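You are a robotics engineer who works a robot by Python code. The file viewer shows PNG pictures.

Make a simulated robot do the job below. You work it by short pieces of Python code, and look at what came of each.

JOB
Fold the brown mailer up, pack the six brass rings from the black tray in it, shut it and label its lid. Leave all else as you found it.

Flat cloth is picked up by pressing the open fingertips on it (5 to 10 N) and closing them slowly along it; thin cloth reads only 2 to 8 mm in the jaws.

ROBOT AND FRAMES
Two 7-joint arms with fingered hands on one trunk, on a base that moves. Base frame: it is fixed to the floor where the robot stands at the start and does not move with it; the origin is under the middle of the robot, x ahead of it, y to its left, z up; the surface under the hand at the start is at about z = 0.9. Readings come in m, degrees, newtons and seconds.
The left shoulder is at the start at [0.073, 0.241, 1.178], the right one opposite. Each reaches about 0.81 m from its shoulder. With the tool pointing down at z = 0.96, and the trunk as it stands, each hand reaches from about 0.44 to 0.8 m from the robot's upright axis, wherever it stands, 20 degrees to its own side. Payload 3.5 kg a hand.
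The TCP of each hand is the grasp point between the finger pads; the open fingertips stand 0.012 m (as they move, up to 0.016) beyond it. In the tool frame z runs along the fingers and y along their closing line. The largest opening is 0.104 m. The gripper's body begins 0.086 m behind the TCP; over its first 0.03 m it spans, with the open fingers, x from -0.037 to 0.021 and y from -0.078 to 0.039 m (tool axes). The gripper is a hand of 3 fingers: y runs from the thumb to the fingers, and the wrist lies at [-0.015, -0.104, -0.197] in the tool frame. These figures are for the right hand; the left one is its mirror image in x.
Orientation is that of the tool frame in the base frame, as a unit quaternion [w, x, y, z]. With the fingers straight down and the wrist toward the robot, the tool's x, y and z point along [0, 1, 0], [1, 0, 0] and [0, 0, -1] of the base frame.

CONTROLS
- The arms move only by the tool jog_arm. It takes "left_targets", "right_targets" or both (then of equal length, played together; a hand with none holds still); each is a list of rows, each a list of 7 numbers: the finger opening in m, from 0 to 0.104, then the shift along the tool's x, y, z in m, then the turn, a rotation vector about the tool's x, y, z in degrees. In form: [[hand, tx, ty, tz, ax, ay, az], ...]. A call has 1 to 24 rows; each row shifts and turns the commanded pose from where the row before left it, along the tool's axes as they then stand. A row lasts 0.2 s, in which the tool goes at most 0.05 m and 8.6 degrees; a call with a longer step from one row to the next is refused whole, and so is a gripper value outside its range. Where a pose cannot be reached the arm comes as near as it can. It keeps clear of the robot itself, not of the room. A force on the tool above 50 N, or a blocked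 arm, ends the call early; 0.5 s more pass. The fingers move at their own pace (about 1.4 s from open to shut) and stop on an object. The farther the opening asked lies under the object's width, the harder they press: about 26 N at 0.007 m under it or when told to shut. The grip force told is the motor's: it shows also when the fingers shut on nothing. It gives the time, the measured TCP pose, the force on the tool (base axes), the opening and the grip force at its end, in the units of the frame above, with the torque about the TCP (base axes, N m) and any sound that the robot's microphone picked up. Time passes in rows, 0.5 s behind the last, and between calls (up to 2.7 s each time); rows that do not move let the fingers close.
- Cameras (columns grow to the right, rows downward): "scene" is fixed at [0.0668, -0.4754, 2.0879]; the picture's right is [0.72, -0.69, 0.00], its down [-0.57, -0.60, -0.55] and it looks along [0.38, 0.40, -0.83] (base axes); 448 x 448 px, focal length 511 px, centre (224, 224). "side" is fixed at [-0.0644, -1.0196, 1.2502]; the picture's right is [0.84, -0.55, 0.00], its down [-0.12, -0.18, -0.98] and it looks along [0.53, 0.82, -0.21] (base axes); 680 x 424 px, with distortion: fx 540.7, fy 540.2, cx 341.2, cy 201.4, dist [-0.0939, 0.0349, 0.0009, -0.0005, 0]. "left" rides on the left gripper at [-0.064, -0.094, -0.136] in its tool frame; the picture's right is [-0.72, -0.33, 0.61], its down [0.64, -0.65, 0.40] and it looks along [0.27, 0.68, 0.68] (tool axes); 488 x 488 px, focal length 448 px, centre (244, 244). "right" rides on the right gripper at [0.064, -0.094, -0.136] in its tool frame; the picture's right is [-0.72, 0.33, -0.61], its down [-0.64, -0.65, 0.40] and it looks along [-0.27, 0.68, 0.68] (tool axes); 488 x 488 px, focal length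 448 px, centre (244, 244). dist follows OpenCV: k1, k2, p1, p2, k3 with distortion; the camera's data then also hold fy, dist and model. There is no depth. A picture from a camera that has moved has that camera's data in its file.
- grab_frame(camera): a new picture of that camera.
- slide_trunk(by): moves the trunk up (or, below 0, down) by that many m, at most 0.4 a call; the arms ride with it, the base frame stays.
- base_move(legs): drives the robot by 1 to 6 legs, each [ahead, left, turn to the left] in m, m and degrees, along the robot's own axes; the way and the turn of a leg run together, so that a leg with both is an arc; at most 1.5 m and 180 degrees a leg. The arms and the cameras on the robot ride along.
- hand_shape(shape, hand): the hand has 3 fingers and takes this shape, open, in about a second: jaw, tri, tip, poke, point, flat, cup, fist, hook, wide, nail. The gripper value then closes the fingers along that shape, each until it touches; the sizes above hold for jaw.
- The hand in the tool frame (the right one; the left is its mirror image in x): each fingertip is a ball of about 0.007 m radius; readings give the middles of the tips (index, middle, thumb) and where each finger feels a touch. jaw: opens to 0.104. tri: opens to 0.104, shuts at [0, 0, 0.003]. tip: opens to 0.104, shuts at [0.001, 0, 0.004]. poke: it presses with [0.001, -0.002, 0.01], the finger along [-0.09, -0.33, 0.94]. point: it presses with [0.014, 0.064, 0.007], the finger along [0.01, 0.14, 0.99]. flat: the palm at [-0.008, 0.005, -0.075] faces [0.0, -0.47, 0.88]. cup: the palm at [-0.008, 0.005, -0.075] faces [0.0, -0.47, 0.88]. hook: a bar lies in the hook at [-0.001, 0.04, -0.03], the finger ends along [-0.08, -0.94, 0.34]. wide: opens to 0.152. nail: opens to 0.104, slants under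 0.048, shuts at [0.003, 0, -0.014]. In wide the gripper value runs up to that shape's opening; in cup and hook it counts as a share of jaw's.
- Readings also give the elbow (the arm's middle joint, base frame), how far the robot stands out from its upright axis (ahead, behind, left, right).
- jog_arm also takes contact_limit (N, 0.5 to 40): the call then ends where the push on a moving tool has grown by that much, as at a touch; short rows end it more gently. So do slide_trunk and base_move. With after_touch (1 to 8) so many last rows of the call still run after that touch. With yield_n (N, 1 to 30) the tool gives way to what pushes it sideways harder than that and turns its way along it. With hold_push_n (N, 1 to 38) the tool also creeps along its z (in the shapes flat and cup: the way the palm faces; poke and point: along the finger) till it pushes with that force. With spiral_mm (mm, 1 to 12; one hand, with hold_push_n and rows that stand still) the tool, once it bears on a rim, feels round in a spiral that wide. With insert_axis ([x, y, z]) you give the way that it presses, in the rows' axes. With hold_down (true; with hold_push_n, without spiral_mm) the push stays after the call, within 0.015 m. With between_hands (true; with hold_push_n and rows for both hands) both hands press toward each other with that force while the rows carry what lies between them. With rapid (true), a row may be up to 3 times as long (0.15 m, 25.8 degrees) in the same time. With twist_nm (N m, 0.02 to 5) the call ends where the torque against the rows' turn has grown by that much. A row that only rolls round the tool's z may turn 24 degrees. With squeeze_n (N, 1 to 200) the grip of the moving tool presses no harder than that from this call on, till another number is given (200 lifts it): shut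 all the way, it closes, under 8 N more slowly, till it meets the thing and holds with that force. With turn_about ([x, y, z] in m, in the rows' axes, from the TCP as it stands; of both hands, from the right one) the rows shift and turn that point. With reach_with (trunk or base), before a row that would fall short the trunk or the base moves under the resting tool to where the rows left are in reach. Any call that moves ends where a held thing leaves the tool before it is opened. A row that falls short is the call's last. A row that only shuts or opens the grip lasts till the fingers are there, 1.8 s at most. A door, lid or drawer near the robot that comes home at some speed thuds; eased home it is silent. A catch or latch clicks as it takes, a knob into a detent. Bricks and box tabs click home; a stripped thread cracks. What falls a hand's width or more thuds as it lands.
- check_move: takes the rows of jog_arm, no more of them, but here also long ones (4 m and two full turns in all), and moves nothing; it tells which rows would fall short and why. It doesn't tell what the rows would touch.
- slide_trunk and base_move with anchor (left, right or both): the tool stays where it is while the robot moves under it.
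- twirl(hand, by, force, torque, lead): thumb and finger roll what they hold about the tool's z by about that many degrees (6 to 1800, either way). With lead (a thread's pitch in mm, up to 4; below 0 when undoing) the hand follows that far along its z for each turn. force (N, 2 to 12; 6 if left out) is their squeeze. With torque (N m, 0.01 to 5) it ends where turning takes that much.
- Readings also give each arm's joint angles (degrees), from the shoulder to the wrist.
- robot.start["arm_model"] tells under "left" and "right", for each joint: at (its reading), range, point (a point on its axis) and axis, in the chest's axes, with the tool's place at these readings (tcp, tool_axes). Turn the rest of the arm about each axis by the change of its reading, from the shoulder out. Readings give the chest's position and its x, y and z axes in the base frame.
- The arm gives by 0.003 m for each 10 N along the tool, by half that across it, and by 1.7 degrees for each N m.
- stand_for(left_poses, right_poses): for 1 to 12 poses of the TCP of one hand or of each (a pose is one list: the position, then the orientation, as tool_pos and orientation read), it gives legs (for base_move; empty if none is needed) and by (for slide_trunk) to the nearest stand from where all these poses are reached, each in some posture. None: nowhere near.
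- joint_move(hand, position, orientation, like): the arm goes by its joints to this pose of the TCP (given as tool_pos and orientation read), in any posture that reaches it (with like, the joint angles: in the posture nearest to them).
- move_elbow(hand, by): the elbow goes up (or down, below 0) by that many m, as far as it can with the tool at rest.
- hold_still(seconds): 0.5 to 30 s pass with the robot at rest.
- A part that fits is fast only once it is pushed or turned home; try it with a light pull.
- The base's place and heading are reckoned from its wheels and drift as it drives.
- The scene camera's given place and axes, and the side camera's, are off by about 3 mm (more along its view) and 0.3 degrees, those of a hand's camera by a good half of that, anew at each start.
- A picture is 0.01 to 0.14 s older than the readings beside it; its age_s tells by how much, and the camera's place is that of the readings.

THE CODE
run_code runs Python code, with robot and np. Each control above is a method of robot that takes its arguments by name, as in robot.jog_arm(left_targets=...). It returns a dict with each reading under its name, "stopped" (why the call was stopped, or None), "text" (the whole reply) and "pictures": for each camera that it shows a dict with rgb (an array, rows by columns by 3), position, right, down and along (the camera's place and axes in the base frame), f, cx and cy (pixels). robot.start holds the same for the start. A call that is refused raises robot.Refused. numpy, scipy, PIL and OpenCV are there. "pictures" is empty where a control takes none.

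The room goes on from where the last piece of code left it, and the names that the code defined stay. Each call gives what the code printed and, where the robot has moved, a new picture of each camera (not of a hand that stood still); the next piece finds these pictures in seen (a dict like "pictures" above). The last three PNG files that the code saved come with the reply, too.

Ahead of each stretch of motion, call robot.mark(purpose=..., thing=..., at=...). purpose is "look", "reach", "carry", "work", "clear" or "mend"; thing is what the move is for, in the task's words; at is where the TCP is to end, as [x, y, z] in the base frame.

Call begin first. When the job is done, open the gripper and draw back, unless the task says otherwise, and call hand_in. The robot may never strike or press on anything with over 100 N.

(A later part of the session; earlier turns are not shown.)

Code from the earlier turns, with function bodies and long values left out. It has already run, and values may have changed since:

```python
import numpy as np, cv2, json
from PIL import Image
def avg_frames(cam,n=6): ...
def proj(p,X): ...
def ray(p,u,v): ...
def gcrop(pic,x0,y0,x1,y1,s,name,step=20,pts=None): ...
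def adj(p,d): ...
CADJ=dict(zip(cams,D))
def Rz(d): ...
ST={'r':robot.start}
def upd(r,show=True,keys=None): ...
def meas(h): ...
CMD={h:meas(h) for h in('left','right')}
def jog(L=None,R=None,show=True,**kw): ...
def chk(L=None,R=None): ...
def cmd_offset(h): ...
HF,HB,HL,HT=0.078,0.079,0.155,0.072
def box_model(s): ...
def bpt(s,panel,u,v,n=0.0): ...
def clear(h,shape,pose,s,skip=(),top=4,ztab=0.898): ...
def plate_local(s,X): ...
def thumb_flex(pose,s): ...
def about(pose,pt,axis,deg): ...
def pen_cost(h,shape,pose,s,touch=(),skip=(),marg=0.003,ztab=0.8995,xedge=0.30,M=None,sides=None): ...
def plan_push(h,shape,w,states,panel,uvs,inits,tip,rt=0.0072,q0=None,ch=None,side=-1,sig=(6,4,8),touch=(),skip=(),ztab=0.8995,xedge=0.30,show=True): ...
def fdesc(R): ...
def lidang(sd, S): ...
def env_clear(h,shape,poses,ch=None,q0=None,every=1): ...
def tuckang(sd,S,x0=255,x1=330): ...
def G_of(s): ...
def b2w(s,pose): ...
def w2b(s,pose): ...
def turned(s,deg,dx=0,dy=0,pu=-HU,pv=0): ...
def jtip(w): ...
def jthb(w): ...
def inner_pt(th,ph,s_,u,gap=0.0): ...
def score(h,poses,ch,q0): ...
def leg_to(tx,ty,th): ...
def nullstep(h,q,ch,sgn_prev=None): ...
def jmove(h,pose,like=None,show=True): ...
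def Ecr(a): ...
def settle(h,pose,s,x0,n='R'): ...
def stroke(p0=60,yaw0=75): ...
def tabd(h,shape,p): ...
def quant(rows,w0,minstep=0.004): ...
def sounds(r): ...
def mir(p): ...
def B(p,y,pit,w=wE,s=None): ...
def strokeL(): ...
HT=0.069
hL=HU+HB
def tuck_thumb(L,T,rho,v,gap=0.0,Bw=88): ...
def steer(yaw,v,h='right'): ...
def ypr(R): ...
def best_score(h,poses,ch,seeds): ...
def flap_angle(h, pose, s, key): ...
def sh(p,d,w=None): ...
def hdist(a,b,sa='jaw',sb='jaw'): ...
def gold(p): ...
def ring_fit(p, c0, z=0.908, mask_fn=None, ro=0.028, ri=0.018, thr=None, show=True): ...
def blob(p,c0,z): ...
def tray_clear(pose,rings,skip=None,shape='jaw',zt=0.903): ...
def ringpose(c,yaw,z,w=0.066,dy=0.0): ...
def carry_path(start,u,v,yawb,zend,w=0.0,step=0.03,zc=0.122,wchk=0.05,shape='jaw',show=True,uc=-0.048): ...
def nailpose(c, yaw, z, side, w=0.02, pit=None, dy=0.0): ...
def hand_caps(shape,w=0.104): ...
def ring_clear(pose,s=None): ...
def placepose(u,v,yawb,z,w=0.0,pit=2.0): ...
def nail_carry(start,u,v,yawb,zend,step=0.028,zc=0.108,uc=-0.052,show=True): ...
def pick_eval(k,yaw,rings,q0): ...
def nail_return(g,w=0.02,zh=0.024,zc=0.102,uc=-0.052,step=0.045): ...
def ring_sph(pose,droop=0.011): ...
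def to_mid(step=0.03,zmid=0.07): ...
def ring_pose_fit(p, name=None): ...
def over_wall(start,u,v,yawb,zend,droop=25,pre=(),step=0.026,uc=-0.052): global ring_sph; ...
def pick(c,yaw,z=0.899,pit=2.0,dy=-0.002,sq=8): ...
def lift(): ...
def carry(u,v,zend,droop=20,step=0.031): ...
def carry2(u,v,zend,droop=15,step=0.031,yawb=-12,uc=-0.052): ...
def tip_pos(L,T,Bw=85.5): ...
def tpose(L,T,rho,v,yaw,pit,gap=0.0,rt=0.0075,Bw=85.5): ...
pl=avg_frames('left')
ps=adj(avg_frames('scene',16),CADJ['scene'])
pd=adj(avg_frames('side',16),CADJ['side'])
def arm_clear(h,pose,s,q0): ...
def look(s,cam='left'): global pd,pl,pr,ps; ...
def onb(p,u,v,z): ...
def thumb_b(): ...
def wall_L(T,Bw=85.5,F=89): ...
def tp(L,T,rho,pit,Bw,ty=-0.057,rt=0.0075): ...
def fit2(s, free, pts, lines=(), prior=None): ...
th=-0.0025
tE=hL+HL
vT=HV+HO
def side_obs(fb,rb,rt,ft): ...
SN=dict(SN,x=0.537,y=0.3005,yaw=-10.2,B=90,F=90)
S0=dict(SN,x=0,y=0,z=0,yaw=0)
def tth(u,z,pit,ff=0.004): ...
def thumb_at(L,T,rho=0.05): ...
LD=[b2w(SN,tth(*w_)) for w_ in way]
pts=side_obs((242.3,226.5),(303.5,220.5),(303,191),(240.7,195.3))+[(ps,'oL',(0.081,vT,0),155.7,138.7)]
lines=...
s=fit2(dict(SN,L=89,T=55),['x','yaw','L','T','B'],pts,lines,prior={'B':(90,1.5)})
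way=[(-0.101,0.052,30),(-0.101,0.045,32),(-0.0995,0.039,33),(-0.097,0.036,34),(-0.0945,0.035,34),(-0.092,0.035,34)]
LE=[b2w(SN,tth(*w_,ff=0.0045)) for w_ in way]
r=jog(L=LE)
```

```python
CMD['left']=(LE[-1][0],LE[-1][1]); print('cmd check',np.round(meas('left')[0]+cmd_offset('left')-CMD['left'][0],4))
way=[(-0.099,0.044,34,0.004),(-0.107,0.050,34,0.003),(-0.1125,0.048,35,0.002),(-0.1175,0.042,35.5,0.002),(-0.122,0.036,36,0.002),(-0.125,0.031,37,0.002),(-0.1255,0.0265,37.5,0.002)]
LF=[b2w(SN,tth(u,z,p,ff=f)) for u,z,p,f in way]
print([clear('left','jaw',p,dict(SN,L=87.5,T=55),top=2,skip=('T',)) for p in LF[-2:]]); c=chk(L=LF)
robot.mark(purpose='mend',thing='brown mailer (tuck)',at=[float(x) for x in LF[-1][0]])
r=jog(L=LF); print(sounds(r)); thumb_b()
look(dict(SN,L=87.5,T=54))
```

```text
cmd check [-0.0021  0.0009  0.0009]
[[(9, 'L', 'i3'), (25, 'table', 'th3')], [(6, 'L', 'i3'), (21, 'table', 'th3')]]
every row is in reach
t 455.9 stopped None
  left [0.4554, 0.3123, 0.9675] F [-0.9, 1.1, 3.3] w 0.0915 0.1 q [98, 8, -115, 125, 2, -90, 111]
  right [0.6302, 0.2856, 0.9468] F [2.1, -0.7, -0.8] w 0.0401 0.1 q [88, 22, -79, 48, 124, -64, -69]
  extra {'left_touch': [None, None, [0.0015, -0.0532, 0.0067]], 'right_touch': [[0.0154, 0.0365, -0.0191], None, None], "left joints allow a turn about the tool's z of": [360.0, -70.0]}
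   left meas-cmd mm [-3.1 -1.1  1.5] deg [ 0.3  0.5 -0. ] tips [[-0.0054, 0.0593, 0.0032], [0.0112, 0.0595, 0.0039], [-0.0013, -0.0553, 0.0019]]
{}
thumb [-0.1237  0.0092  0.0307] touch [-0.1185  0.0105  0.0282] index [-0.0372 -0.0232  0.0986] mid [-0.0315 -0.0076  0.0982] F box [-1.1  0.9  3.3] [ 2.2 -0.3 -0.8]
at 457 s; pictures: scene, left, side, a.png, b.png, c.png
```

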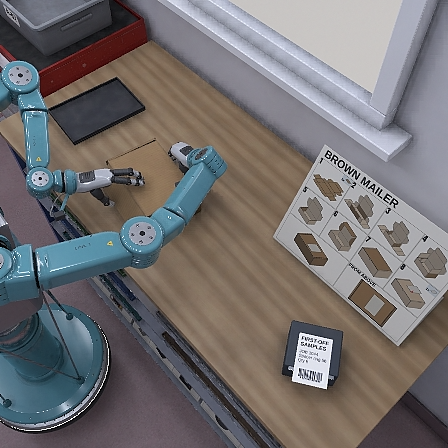

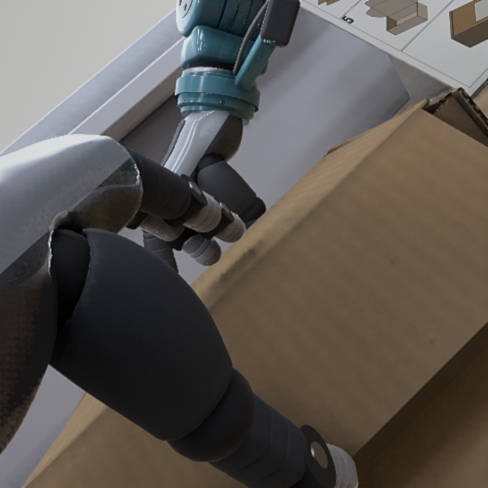

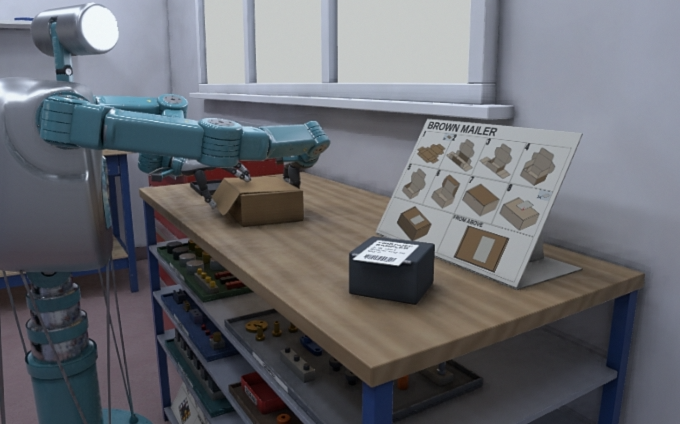

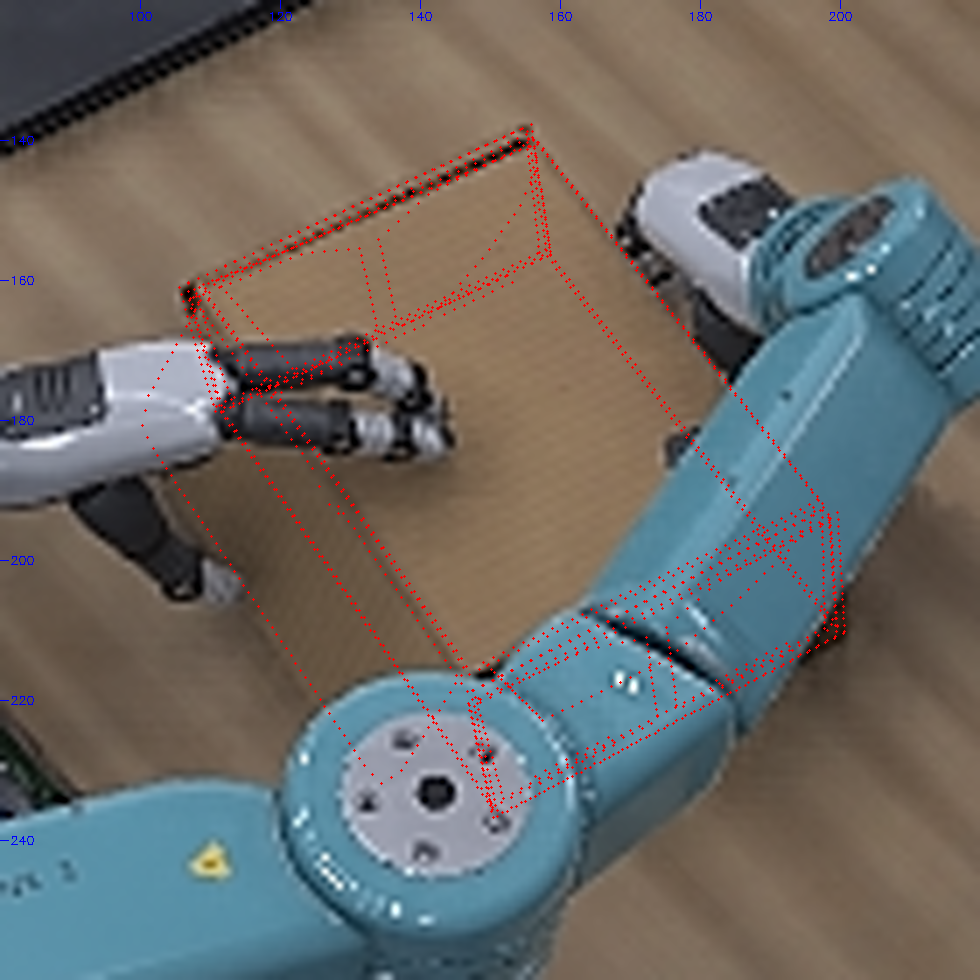

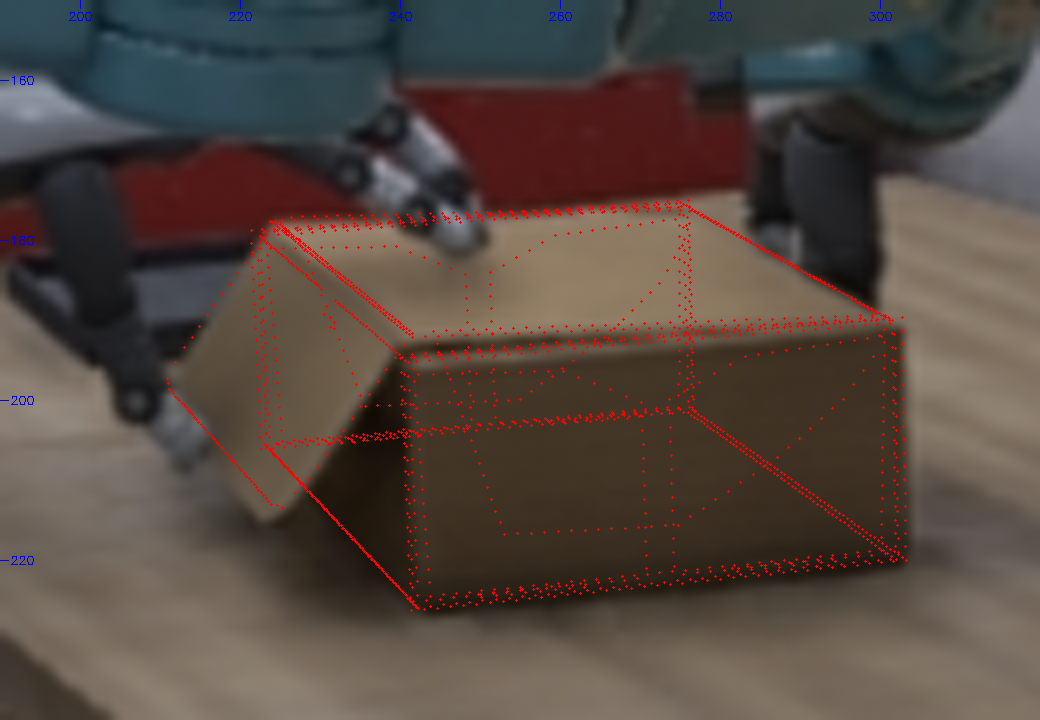

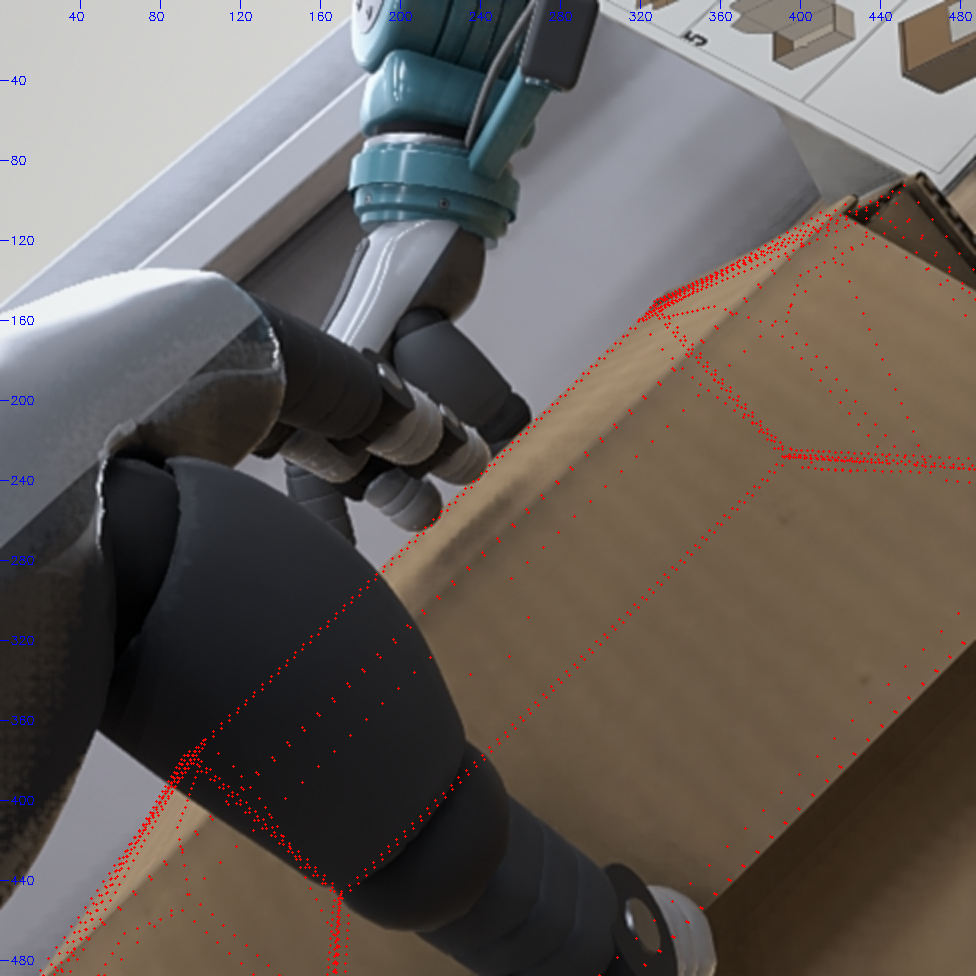

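```python
def edge_pt(p,px,u0=None,vv=0.01):
    # the line along box v that passes through the given pixels: z for given u
    G=G_of(SN); o=np.linalg.inv(G)@np.r_[p['position'],1]; out=[]
    for a,b in px:
        d=G[:3,:3].T@ray(p,a,b); out.append([round(o[2]+d[2]*(u-o[0])/d[0],4) for u in u0])
    return np.round(o[:3],3),out
print(edge_pt(pl,[(356,453),(400,409),(486,322)],[-0.122,-0.119,-0.116]))
im=gcrop(pl,280,390,400,488,8,None,20); p,R=meas('left')
for t,col in((ST['r']['left_fingertips'][2],(255,0,0)),(ST['r']['left_touch'][2],(0,255,0))):
    u,v=(proj(pl,p+R@np.array(t))-[280,390])*8; cv2.drawMarker(im,(int(u),int(v)),col,cv2.MARKER_CROSS,14,1)
Image.fromarray(np.clip(im*1.6,0,255).astype(np.uint8)).save('a.png')
pd=adj(avg_frames('side',14),CADJ['side']); im=gcrop(pd,198,185,246,222,20,None,10); Image.fromarray(np.clip(im*1.6,0,255).astype(np.uint8)).save('b.png')
r=robot.hold_still(seconds=0.5); upd(r); print(np.round(Rz(-SN['yaw'])@np.array(r['left_mean force']),2)); thumb_b()
```

```text
(array([-0.25 , -0.012,  0.116]), [[np.float64(0.0276), np.float64(0.0256), np.float64(0.0235)], [np.float64(0.0275), np.float64(0.0255), np.float64(0.0234)], [np.float64(0.0275), np.float64(0.0255), np.float64(0.0234)]])
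t 461.3 stopped None
  left [0.4555, 0.312, 0.9671] F [-0.7, 0.2, 1.5] w 0.0915 0.2 q [98, 8, -115, 125, 2, -90, 111]
  right [0.629, 0.2849, 0.9472] F [2.5, -1.5, 0.0] w 0.0403 0.1 q [88, 22, -79, 48, 124, -64, -69]
  extra {'left_mean force': [-1.85, -0.09, 1.85], 'left_touch': [None, None, [0.001, -0.0542, 0.0085]], 'right_mean force': [3.12, -1.12, 0.19], 'right_touch': [[0.0139, 0.0374, -0.0201], None, None]}
[-1.8  -0.42  1.85]
thumb [-0.1236  0.0089  0.0304] touch [-0.1183  0.0096  0.0257] index [-0.037  -0.0235  0.0982] mid [-0.0313 -0.0079  0.0977] F box [-0.7  0.1  1.5] [ 2.7 -1.   0. ]
at 461 s; pictures: scene, side, a.png, b.png
```

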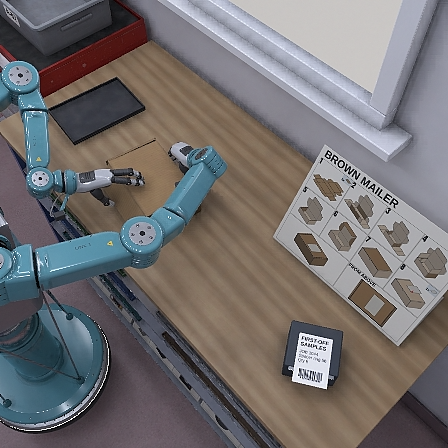

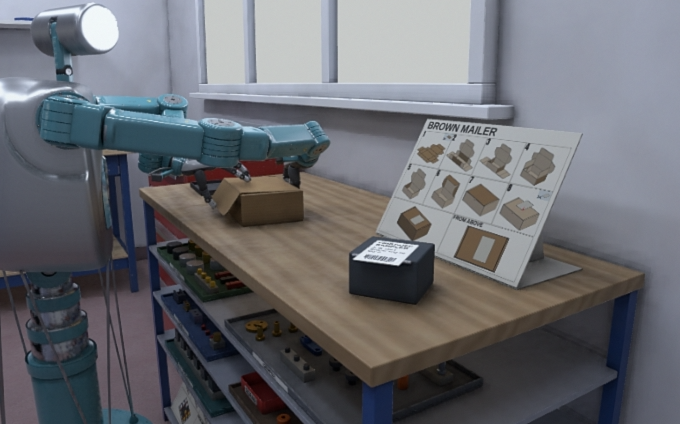

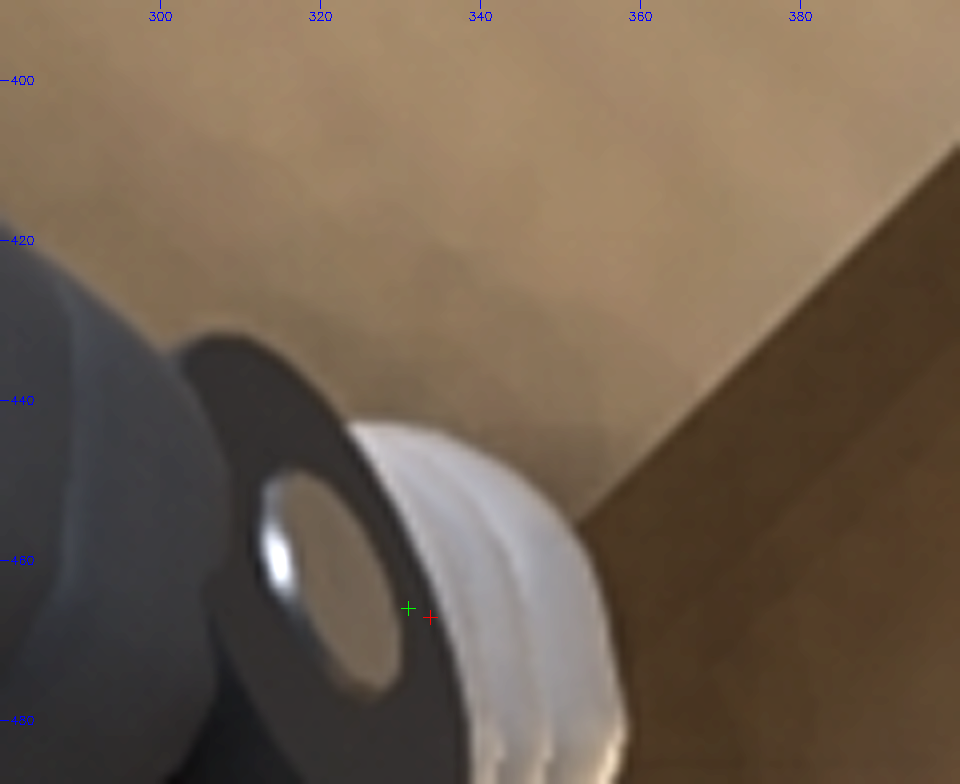

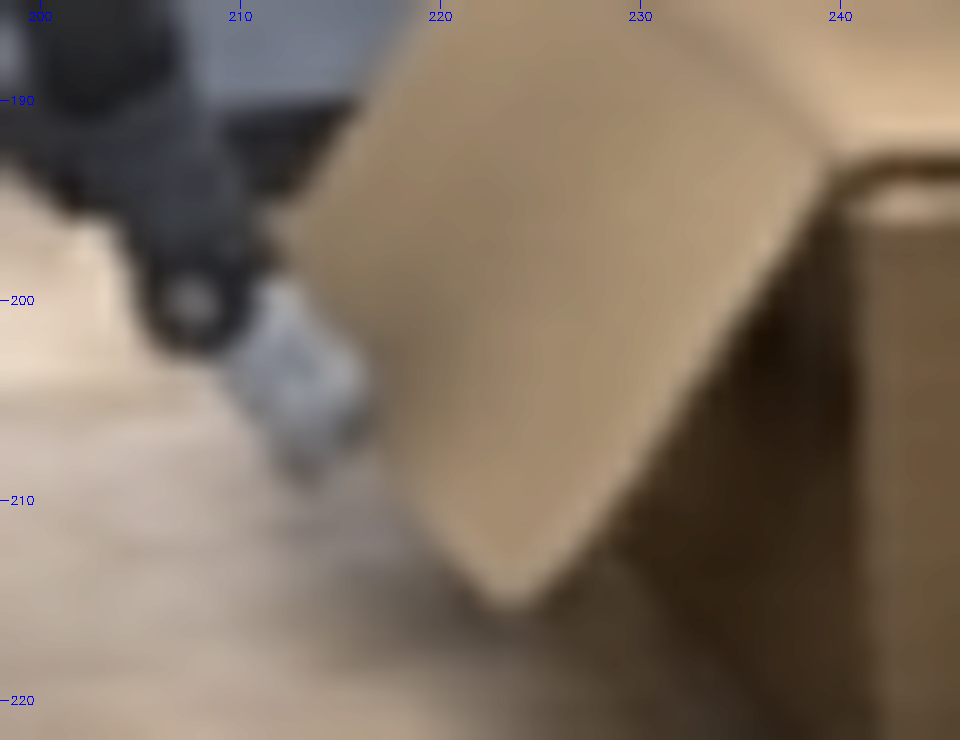

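```python
way=[(-0.1255,0.0235,38.5,0.002),(-0.125,0.0205,39.5,0.002)]
LG=[b2w(SN,tth(u,z,p,ff=f)) for u,z,p,f in way]
r=jog(L=LG+[LG[-1]]*2); print(np.round(Rz(-SN['yaw'])@np.array(r['left_mean force']),2)); thumb_b()
pl=avg_frames('left'); pd=adj(avg_frames('side',14),CADJ['side'])
gcrop(pl,244,280,488,488,4,'a.png',20); im=gcrop(pd,198,175,258,222,16,None,10); Image.fromarray(np.clip(im*1.6,0,255).astype(np.uint8)).save('b.png')
```

```text
t 464.3 stopped None
  left [0.4563, 0.316, 0.9609] F [-2.3, 0.7, 0.7] w 0.0915 0.1 q [94, 10, -115, 125, -4, -92, 109]
  right [0.629, 0.2849, 0.9471] F [3.2, -0.9, -0.3] w 0.0409 0.0 q [88, 22, -79, 48, 124, -64, -69]
  extra {'left_mean force': [-2.7, 0.27, 0.51], 'left_touch': [None, None, [0.0015, -0.051, 0.004]], 'right_mean force': [3.64, -1.27, -0.11], 'right_touch': [[0.0133, 0.0369, -0.0202], None, None], "left joints allow a turn about the tool's z of": [360.0, -60.0]}
   left meas-cmd mm [-1.5  2.  -0.7] deg [ 0.1  0.4 -0.1] tips [[-0.0054, 0.0593, 0.0032], [0.0112, 0.0595, 0.0039], [-0.0014, -0.0555, 0.0011]]
[-2.71 -0.21  0.51]
thumb [-0.1229  0.0127  0.023 ] touch [-0.1169  0.0138  0.0236] index [-0.0382 -0.019   0.0938] mid [-0.0324 -0.0034  0.0934] F box [-2.4  0.3  0.7] [ 3.3 -0.3 -0.3]
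at 466 s; pictures: scene, left, side, a.png, b.png
```

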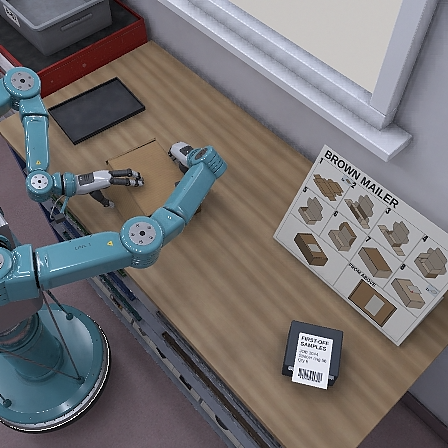

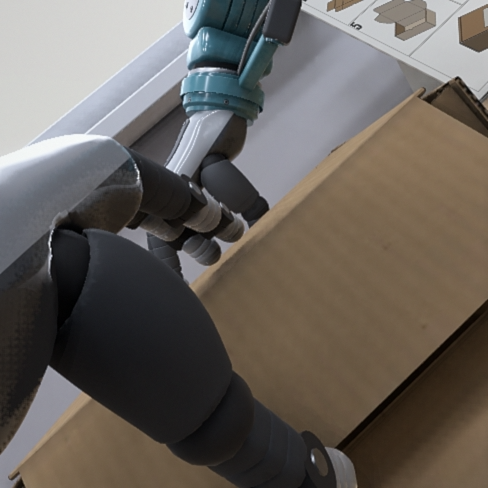

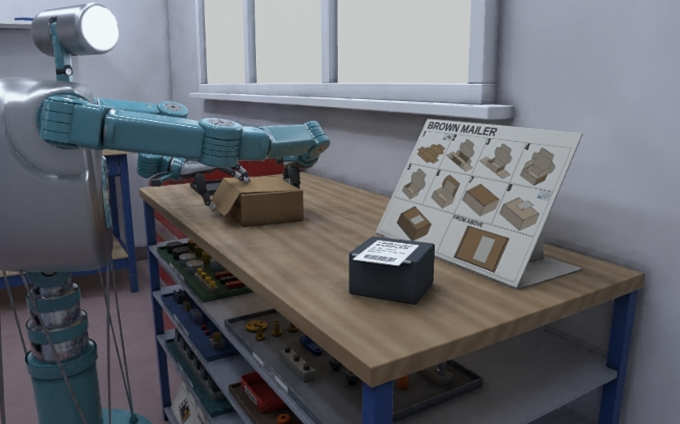

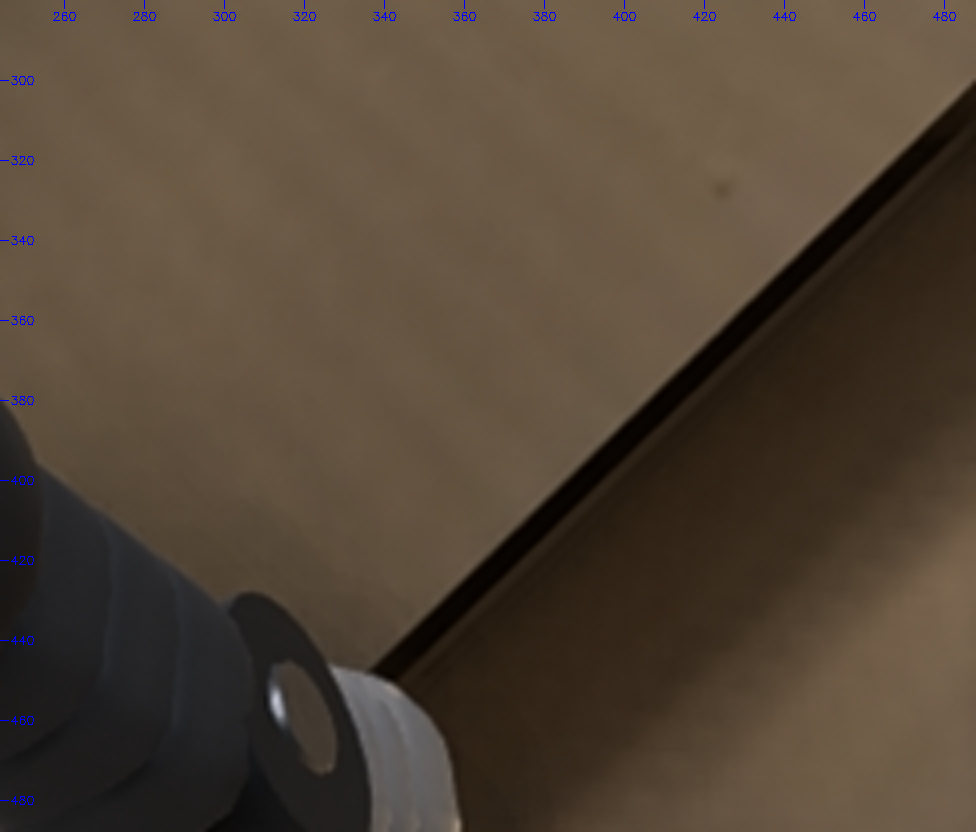

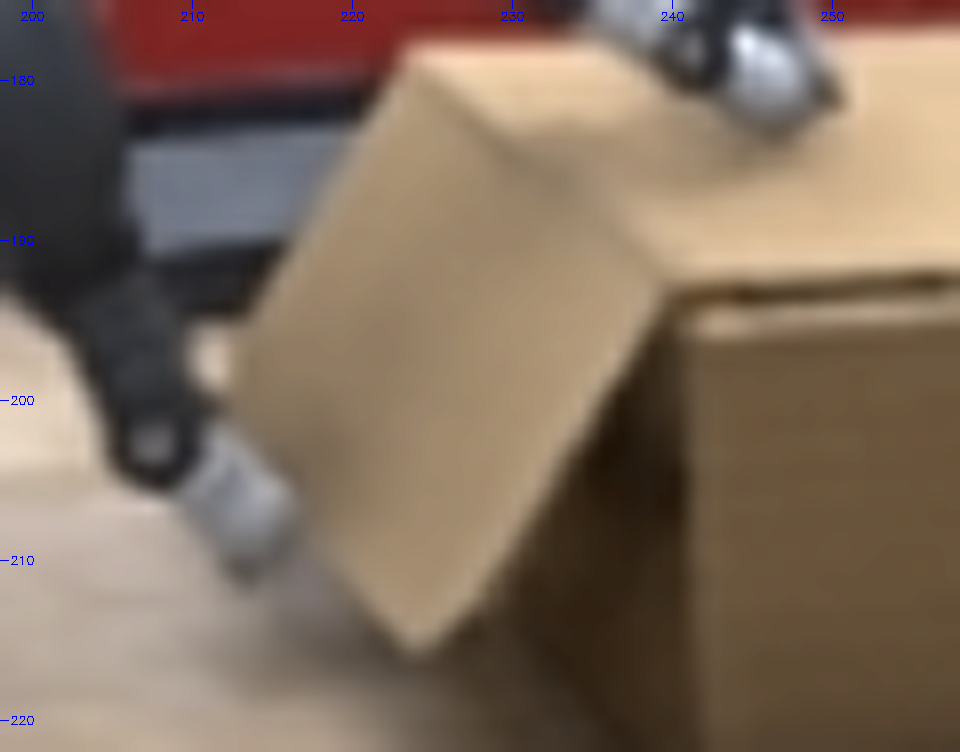

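```python
def tipc(L,T,s=None): return bpt(dict(s or S0,L=L,T=T),'T',hL+HL+HT,0,-0.0025)[[0,2]]
def min_pitch(u,z,L,gap=0.005):
    for pit in np.arange(5,50,0.5):
        p=tth(u,z,pit,ff=0)
        if clear('left','jaw',p,dict(S0,L=L,T=90),top=1,skip=[k for k in box_model(S0) if k!='L'],ztab=-1)[0][0]>=gap*1e3: return pit
print('now',tipc(87.5,55))
way=[]
for L,T in[(86,58),(84,62),(82,66),(80,70),(78,74),(76,78),(74,82),(72,86)]:
    t=tipc(L,T); u,z=t[0]-0.006,t[1]-0.003; pit=min_pitch(u,z,L,0.004); way.append((u,z,pit)); print(L,T,np.round(t,4),pit,wall_L(T,90.2,90))
LH=[b2w(SN,tth(u,z,p,ff=0.002)) for u,z,p in way]; c=chk(L=LH)
```

```text
now [-0.1183  0.0305]
86 58 [-0.1167  0.0335] 35.5 (np.float64(86.6), np.float64(0.0109))
84 62 [-0.1143  0.0374] 35.5 (np.float64(86.1), np.float64(0.0121))
82 66 [-0.1116  0.0415] 35.0 (np.float64(85.4), np.float64(0.0139))
80 70 [-0.1087  0.0455] 34.5 (np.float64(84.6), np.float64(0.016))
78 74 [-0.1056  0.0496] 34.0 (np.float64(83.6), np.float64(0.0186))
76 78 [-0.1023  0.0538] 33.0 (np.float64(82.1), np.float64(0.0226))
74 82 [-0.0987  0.0579] 32.0 (np.float64(80.2), np.float64(0.0278))
72 86 [-0.0949  0.0621] 31.0 (np.float64(77.6), np.float64(0.0348))
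every row is in reach
at 468 s; pictures: scene, side
```

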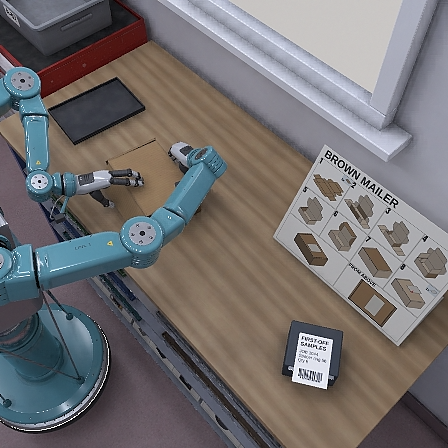

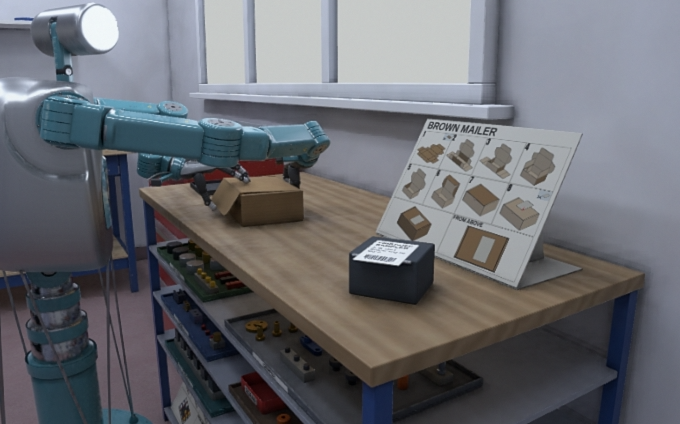

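```python
import time
s=dict(SN,L=87.5,T=55)
look(s,'left'); thumb_b()
print(CMD['left'][0], ypr(CMD['left'][1]))
```

```text
thumb [-0.1229  0.0127  0.023 ] touch [-0.1169  0.0138  0.0236] index [-0.0382 -0.019   0.0938] mid [-0.0324 -0.0034  0.0934] F box [-2.4  0.3  0.7] [ 3.3 -0.3 -0.3]
[0.4578 0.314  0.9616] [-28.2  39.5  -0. ]
at 471 s; pictures: a.png, b.png, c.png
```

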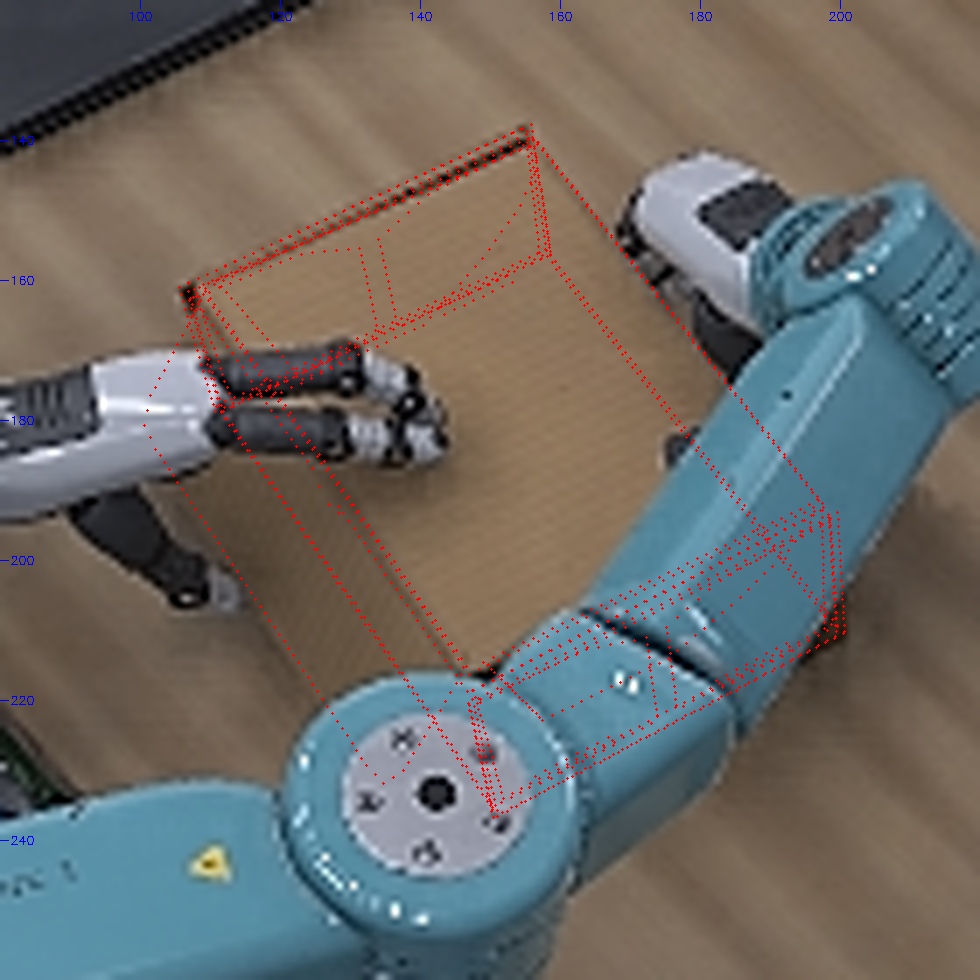

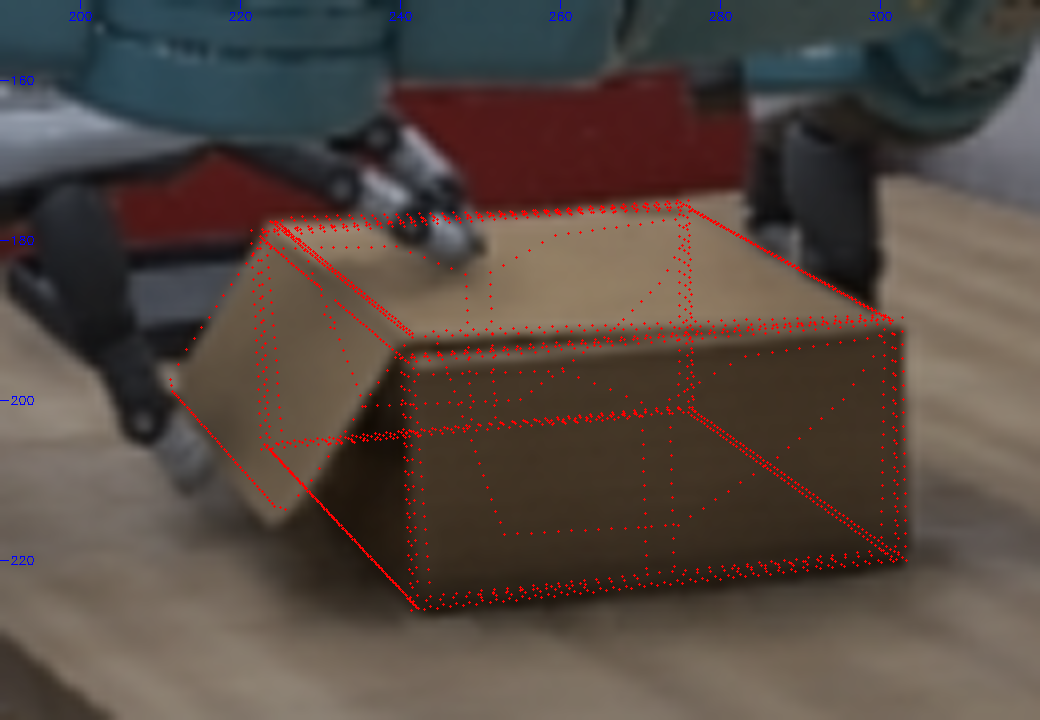

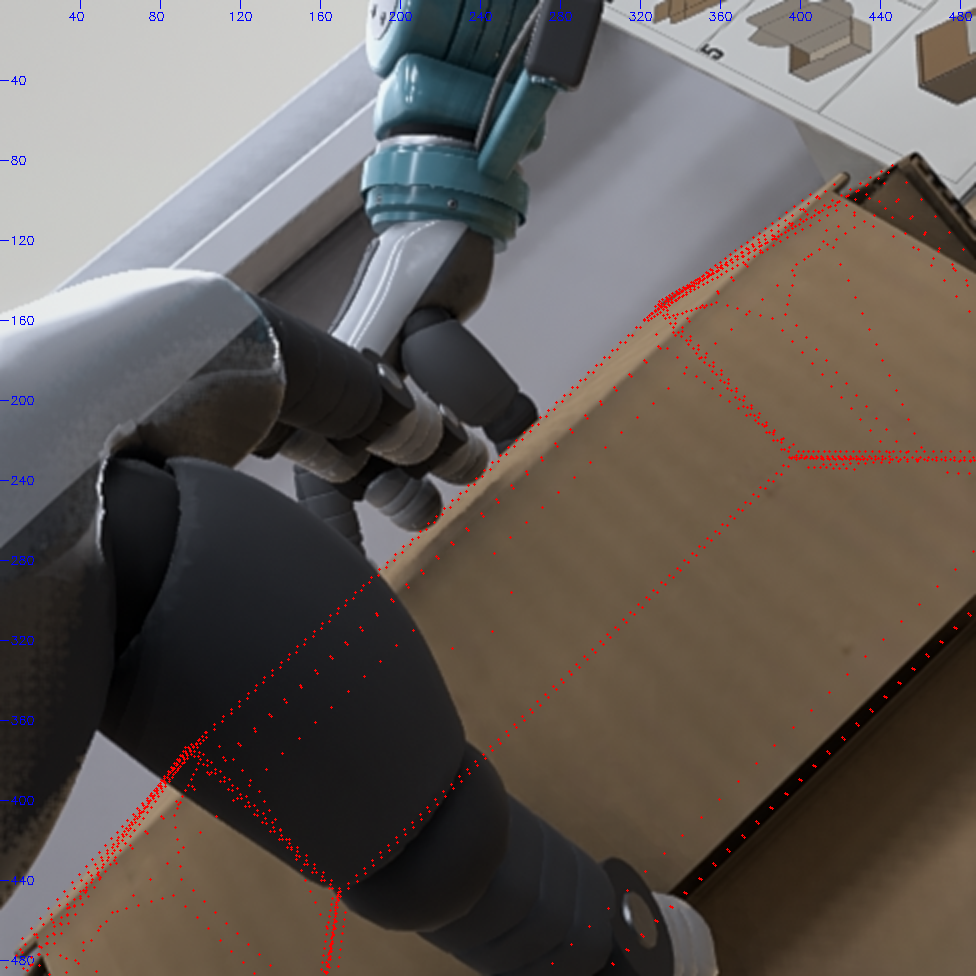

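```python
for L,T in[(87.5,55),(89,55),(89,53),(90,53),(90,55)]: print(L,T,np.round(tipc(L,T),4))
for T in(55,58,62,66,70,75,80,85,90,95,100,105): 
    w=wall_L(T,90,90); print(T,w, np.round(tipc(w[0],T),4) if w else None)
print(hL,HL,HT)
for L,T in [(87,57),(85,60),(83,64),(81,68),(79,72),(77,76),(75,80),(72,86),(66,95),(61,102),(58,109),(60,110),(62,108)]:
    t=tipc(L,T); th_=t+[-0.005,-0.005]; print(L,T,np.round(t,4),np.round(th_,4),min_pitch(*th_,L,0.003))
```

```text
87.5 55 [-0.1183  0.0305]
89 55 [-0.117   0.0254]
89 53 [-0.1189  0.0269]
90 53 [-0.118   0.0234]
90 55 [-0.1161  0.0219]
55 (np.float64(87.0), np.float64(0.0105)) [-0.1188  0.0323]
58 (np.float64(86.6), np.float64(0.0115)) [-0.1162  0.0314]
62 (np.float64(86.1), np.float64(0.0128)) [-0.1127  0.0304]
66 (np.float64(85.4), np.float64(0.0145)) [-0.1091  0.0302]
70 (np.float64(84.6), np.float64(0.0166)) [-0.1055  0.0305]
75 (np.float64(83.2), np.float64(0.0203)) [-0.1012  0.0325]
80 (np.float64(81.2), np.float64(0.0257)) [-0.0971  0.0365]
85 (np.float64(78.2), np.float64(0.0338)) [-0.0934  0.0438]
90 (np.float64(73.9), np.float64(0.0454)) [-0.0898  0.0548]
95 (np.float64(68.2), np.float64(0.0608)) [-0.0856  0.0696]
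100 (np.float64(100.0), np.float64(-0.027)) [-0.0507 -0.0144]
105 (np.float64(100.0), np.float64(-0.0267)) [-0.0451 -0.0122]
0.1585 0.155 0.069
87 57 [-0.1169  0.0308] [-0.1219  0.0258] 36.5
85 60 [-0.1155  0.0355] [-0.1205  0.0305] 36.0
83 64 [-0.113   0.0395] [-0.118   0.0345] 36.0
81 68 [-0.1102  0.0435] [-0.1152  0.0385] 35.5
79 72 [-0.1072  0.0476] [-0.1122  0.0426] 35.0
77 76 [-0.104   0.0517] [-0.109   0.0467] 34.0
75 80 [-0.1005  0.0559] [-0.1055  0.0509] 33.0
72 86 [-0.0949  0.0621] [-0.0999  0.0571] 31.0
66 95 [-0.0857  0.076 ] [-0.0907  0.071 ] 26.0
61 102 [-0.0774  0.0873] [-0.0824  0.0823] 21.0
58 109 [-0.0687  0.0929] [-0.0737  0.0879] 16.5
60 110 [-0.0679  0.0875] [-0.0729  0.0825] 18.0
62 108 [-0.0706  0.0828] [-0.0756  0.0778] 20.5
at 471 s; pictures: none, as the robot has not moved
```

```python
LT=[(88.3,56),(86.8,59),(85,62.5),(83,66),(81,70),(79,73.5),(77,77),(75,80.5)]
LH=[]
for L,T in LT:
    t=tipc(L,T); th_=t+[-0.006,-0.004]; pit=min_pitch(*th_,L,0.003)+0.0
    print(L,T,np.round(th_,4),pit); LH.append(b2w(SN,tth(*th_,pit,ff=0.002)))
print('now',min_pitch(-0.1229,0.023,89.5,0.003))
```

```text
88.3 56 [-0.1227  0.023 ] 37.0
86.8 59 [-0.1211  0.026 ] 37.0
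85 62.5 [-0.119   0.0297] 36.5
83 66 [-0.117   0.0341] 36.0
81 70 [-0.1141  0.0383] 35.5
79 73.5 [-0.1116  0.0427] 35.0
77 77 [-0.1089  0.0471] 34.0
75 80.5 [-0.106   0.0516] 32.5
now 35.5
at 471 s; pictures: none, as the robot has not moved
```

```python
p,R=meas('left'); print(p,ypr(R),ST['r']['left_fingertips'])
print(np.round(p-CMD['left'][0],4))
for nm,(pp,RR) in (('cmd',CMD['left'][:2]),('meas',(p,R))):
    T=pp+np.array(ST['r']['left_fingertips'])@RR.T
    print(nm,[np.round(w2b(SN,(X,np.eye(3),0))[0],4) for X in T])
```

```text
[0.4563 0.316  0.9609] [-28.2  39.1  -0.2] [[-0.0054, 0.0593, 0.0032], [0.0112, 0.0595, 0.0039], [-0.0014, -0.0555, 0.0011]]
[-0.0015  0.002  -0.0007]
cmd [array([-0.0365, -0.0207,  0.0948]), array([-0.0308, -0.0051,  0.0944]), array([-0.1208,  0.0109,  0.0234])]
meas [array([-0.0382, -0.019 ,  0.0938]), array([-0.0324, -0.0034,  0.0934]), array([-0.1229,  0.0127,  0.023 ])]
at 471 s; pictures: none, as the robot has not moved
```

```python
def thpose(L,T,d=(-0.006,-0.004),gap=0.003,pit=None):
    th_=tipc(L,T)+np.array(d)
    if pit is None: pit=min_pitch(th_[0]-0.002,th_[1]-0.0035,L,gap)
    return b2w(SN,tth(th_[0]-0.002,th_[1]-0.0025,pit,ff=0.002)),th_,pit
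LH=[]
for L,T in LT:
    P_,th_,pit=thpose(L,T); print(L,T,np.round(th_,4),pit); LH.append(P_)
chk(L=LH)
robot.mark(purpose='work',thing="mailer's tuck flap",at=[float(v) for v in LH[-1][0]])
r=jog(L=LH,contact_limit=8); thumb_b()
look(dict(SN,L=76,T=80),'left')
```

```text
88.3 56 [-0.1227  0.023 ] 39.0
86.8 59 [-0.1211  0.026 ] 39.0
85 62.5 [-0.119   0.0297] 39.0
83 66 [-0.117   0.0341] 38.5
81 70 [-0.1141  0.0383] 38.0
79 73.5 [-0.1116  0.0427] 37.5
77 77 [-0.1089  0.0471] 36.5
75 80.5 [-0.106   0.0516] 35.5
every row is in reach
t 475.0 stopped None
  left [0.4735, 0.3108, 0.9886] F [-5.4, 1.7, 1.9] w 0.0913 0.1 q [98, 12, -109, 124, 6, -86, 105]
  right [0.6289, 0.285, 0.9472] F [4.6, -0.9, -0.5] w 0.0408 0.1 q [88, 22, -79, 48, 124, -64, -69]
  extra {'left_touch': [[-0.0059, 0.0518, 0.0058], None, [0.0014, -0.0517, -0.017]], 'right_touch': [[0.0133, 0.0371, -0.0185], None, None], "left joints allow a turn about the tool's z of": [360.0, -40.0]}
   left meas-cmd mm [-3.4  1.1  1.6] deg [-0.5 -0.1 -0.4] tips [[-0.0063, 0.0558, 0.0029], [0.0112, 0.0595, 0.0039], [0.0, -0.0587, 0.0012]]
thumb [-0.1089  0.0135  0.0513] touch [-0.1131  0.0165  0.0702] index [-0.0217 -0.0217  0.1169] mid [-0.0127 -0.0062  0.1181] F box [-5.6  0.7  1.9] [ 4.7 -0.1 -0.5]
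at 476 s; pictures: scene, left, side, a.png, b.png, c.png
```

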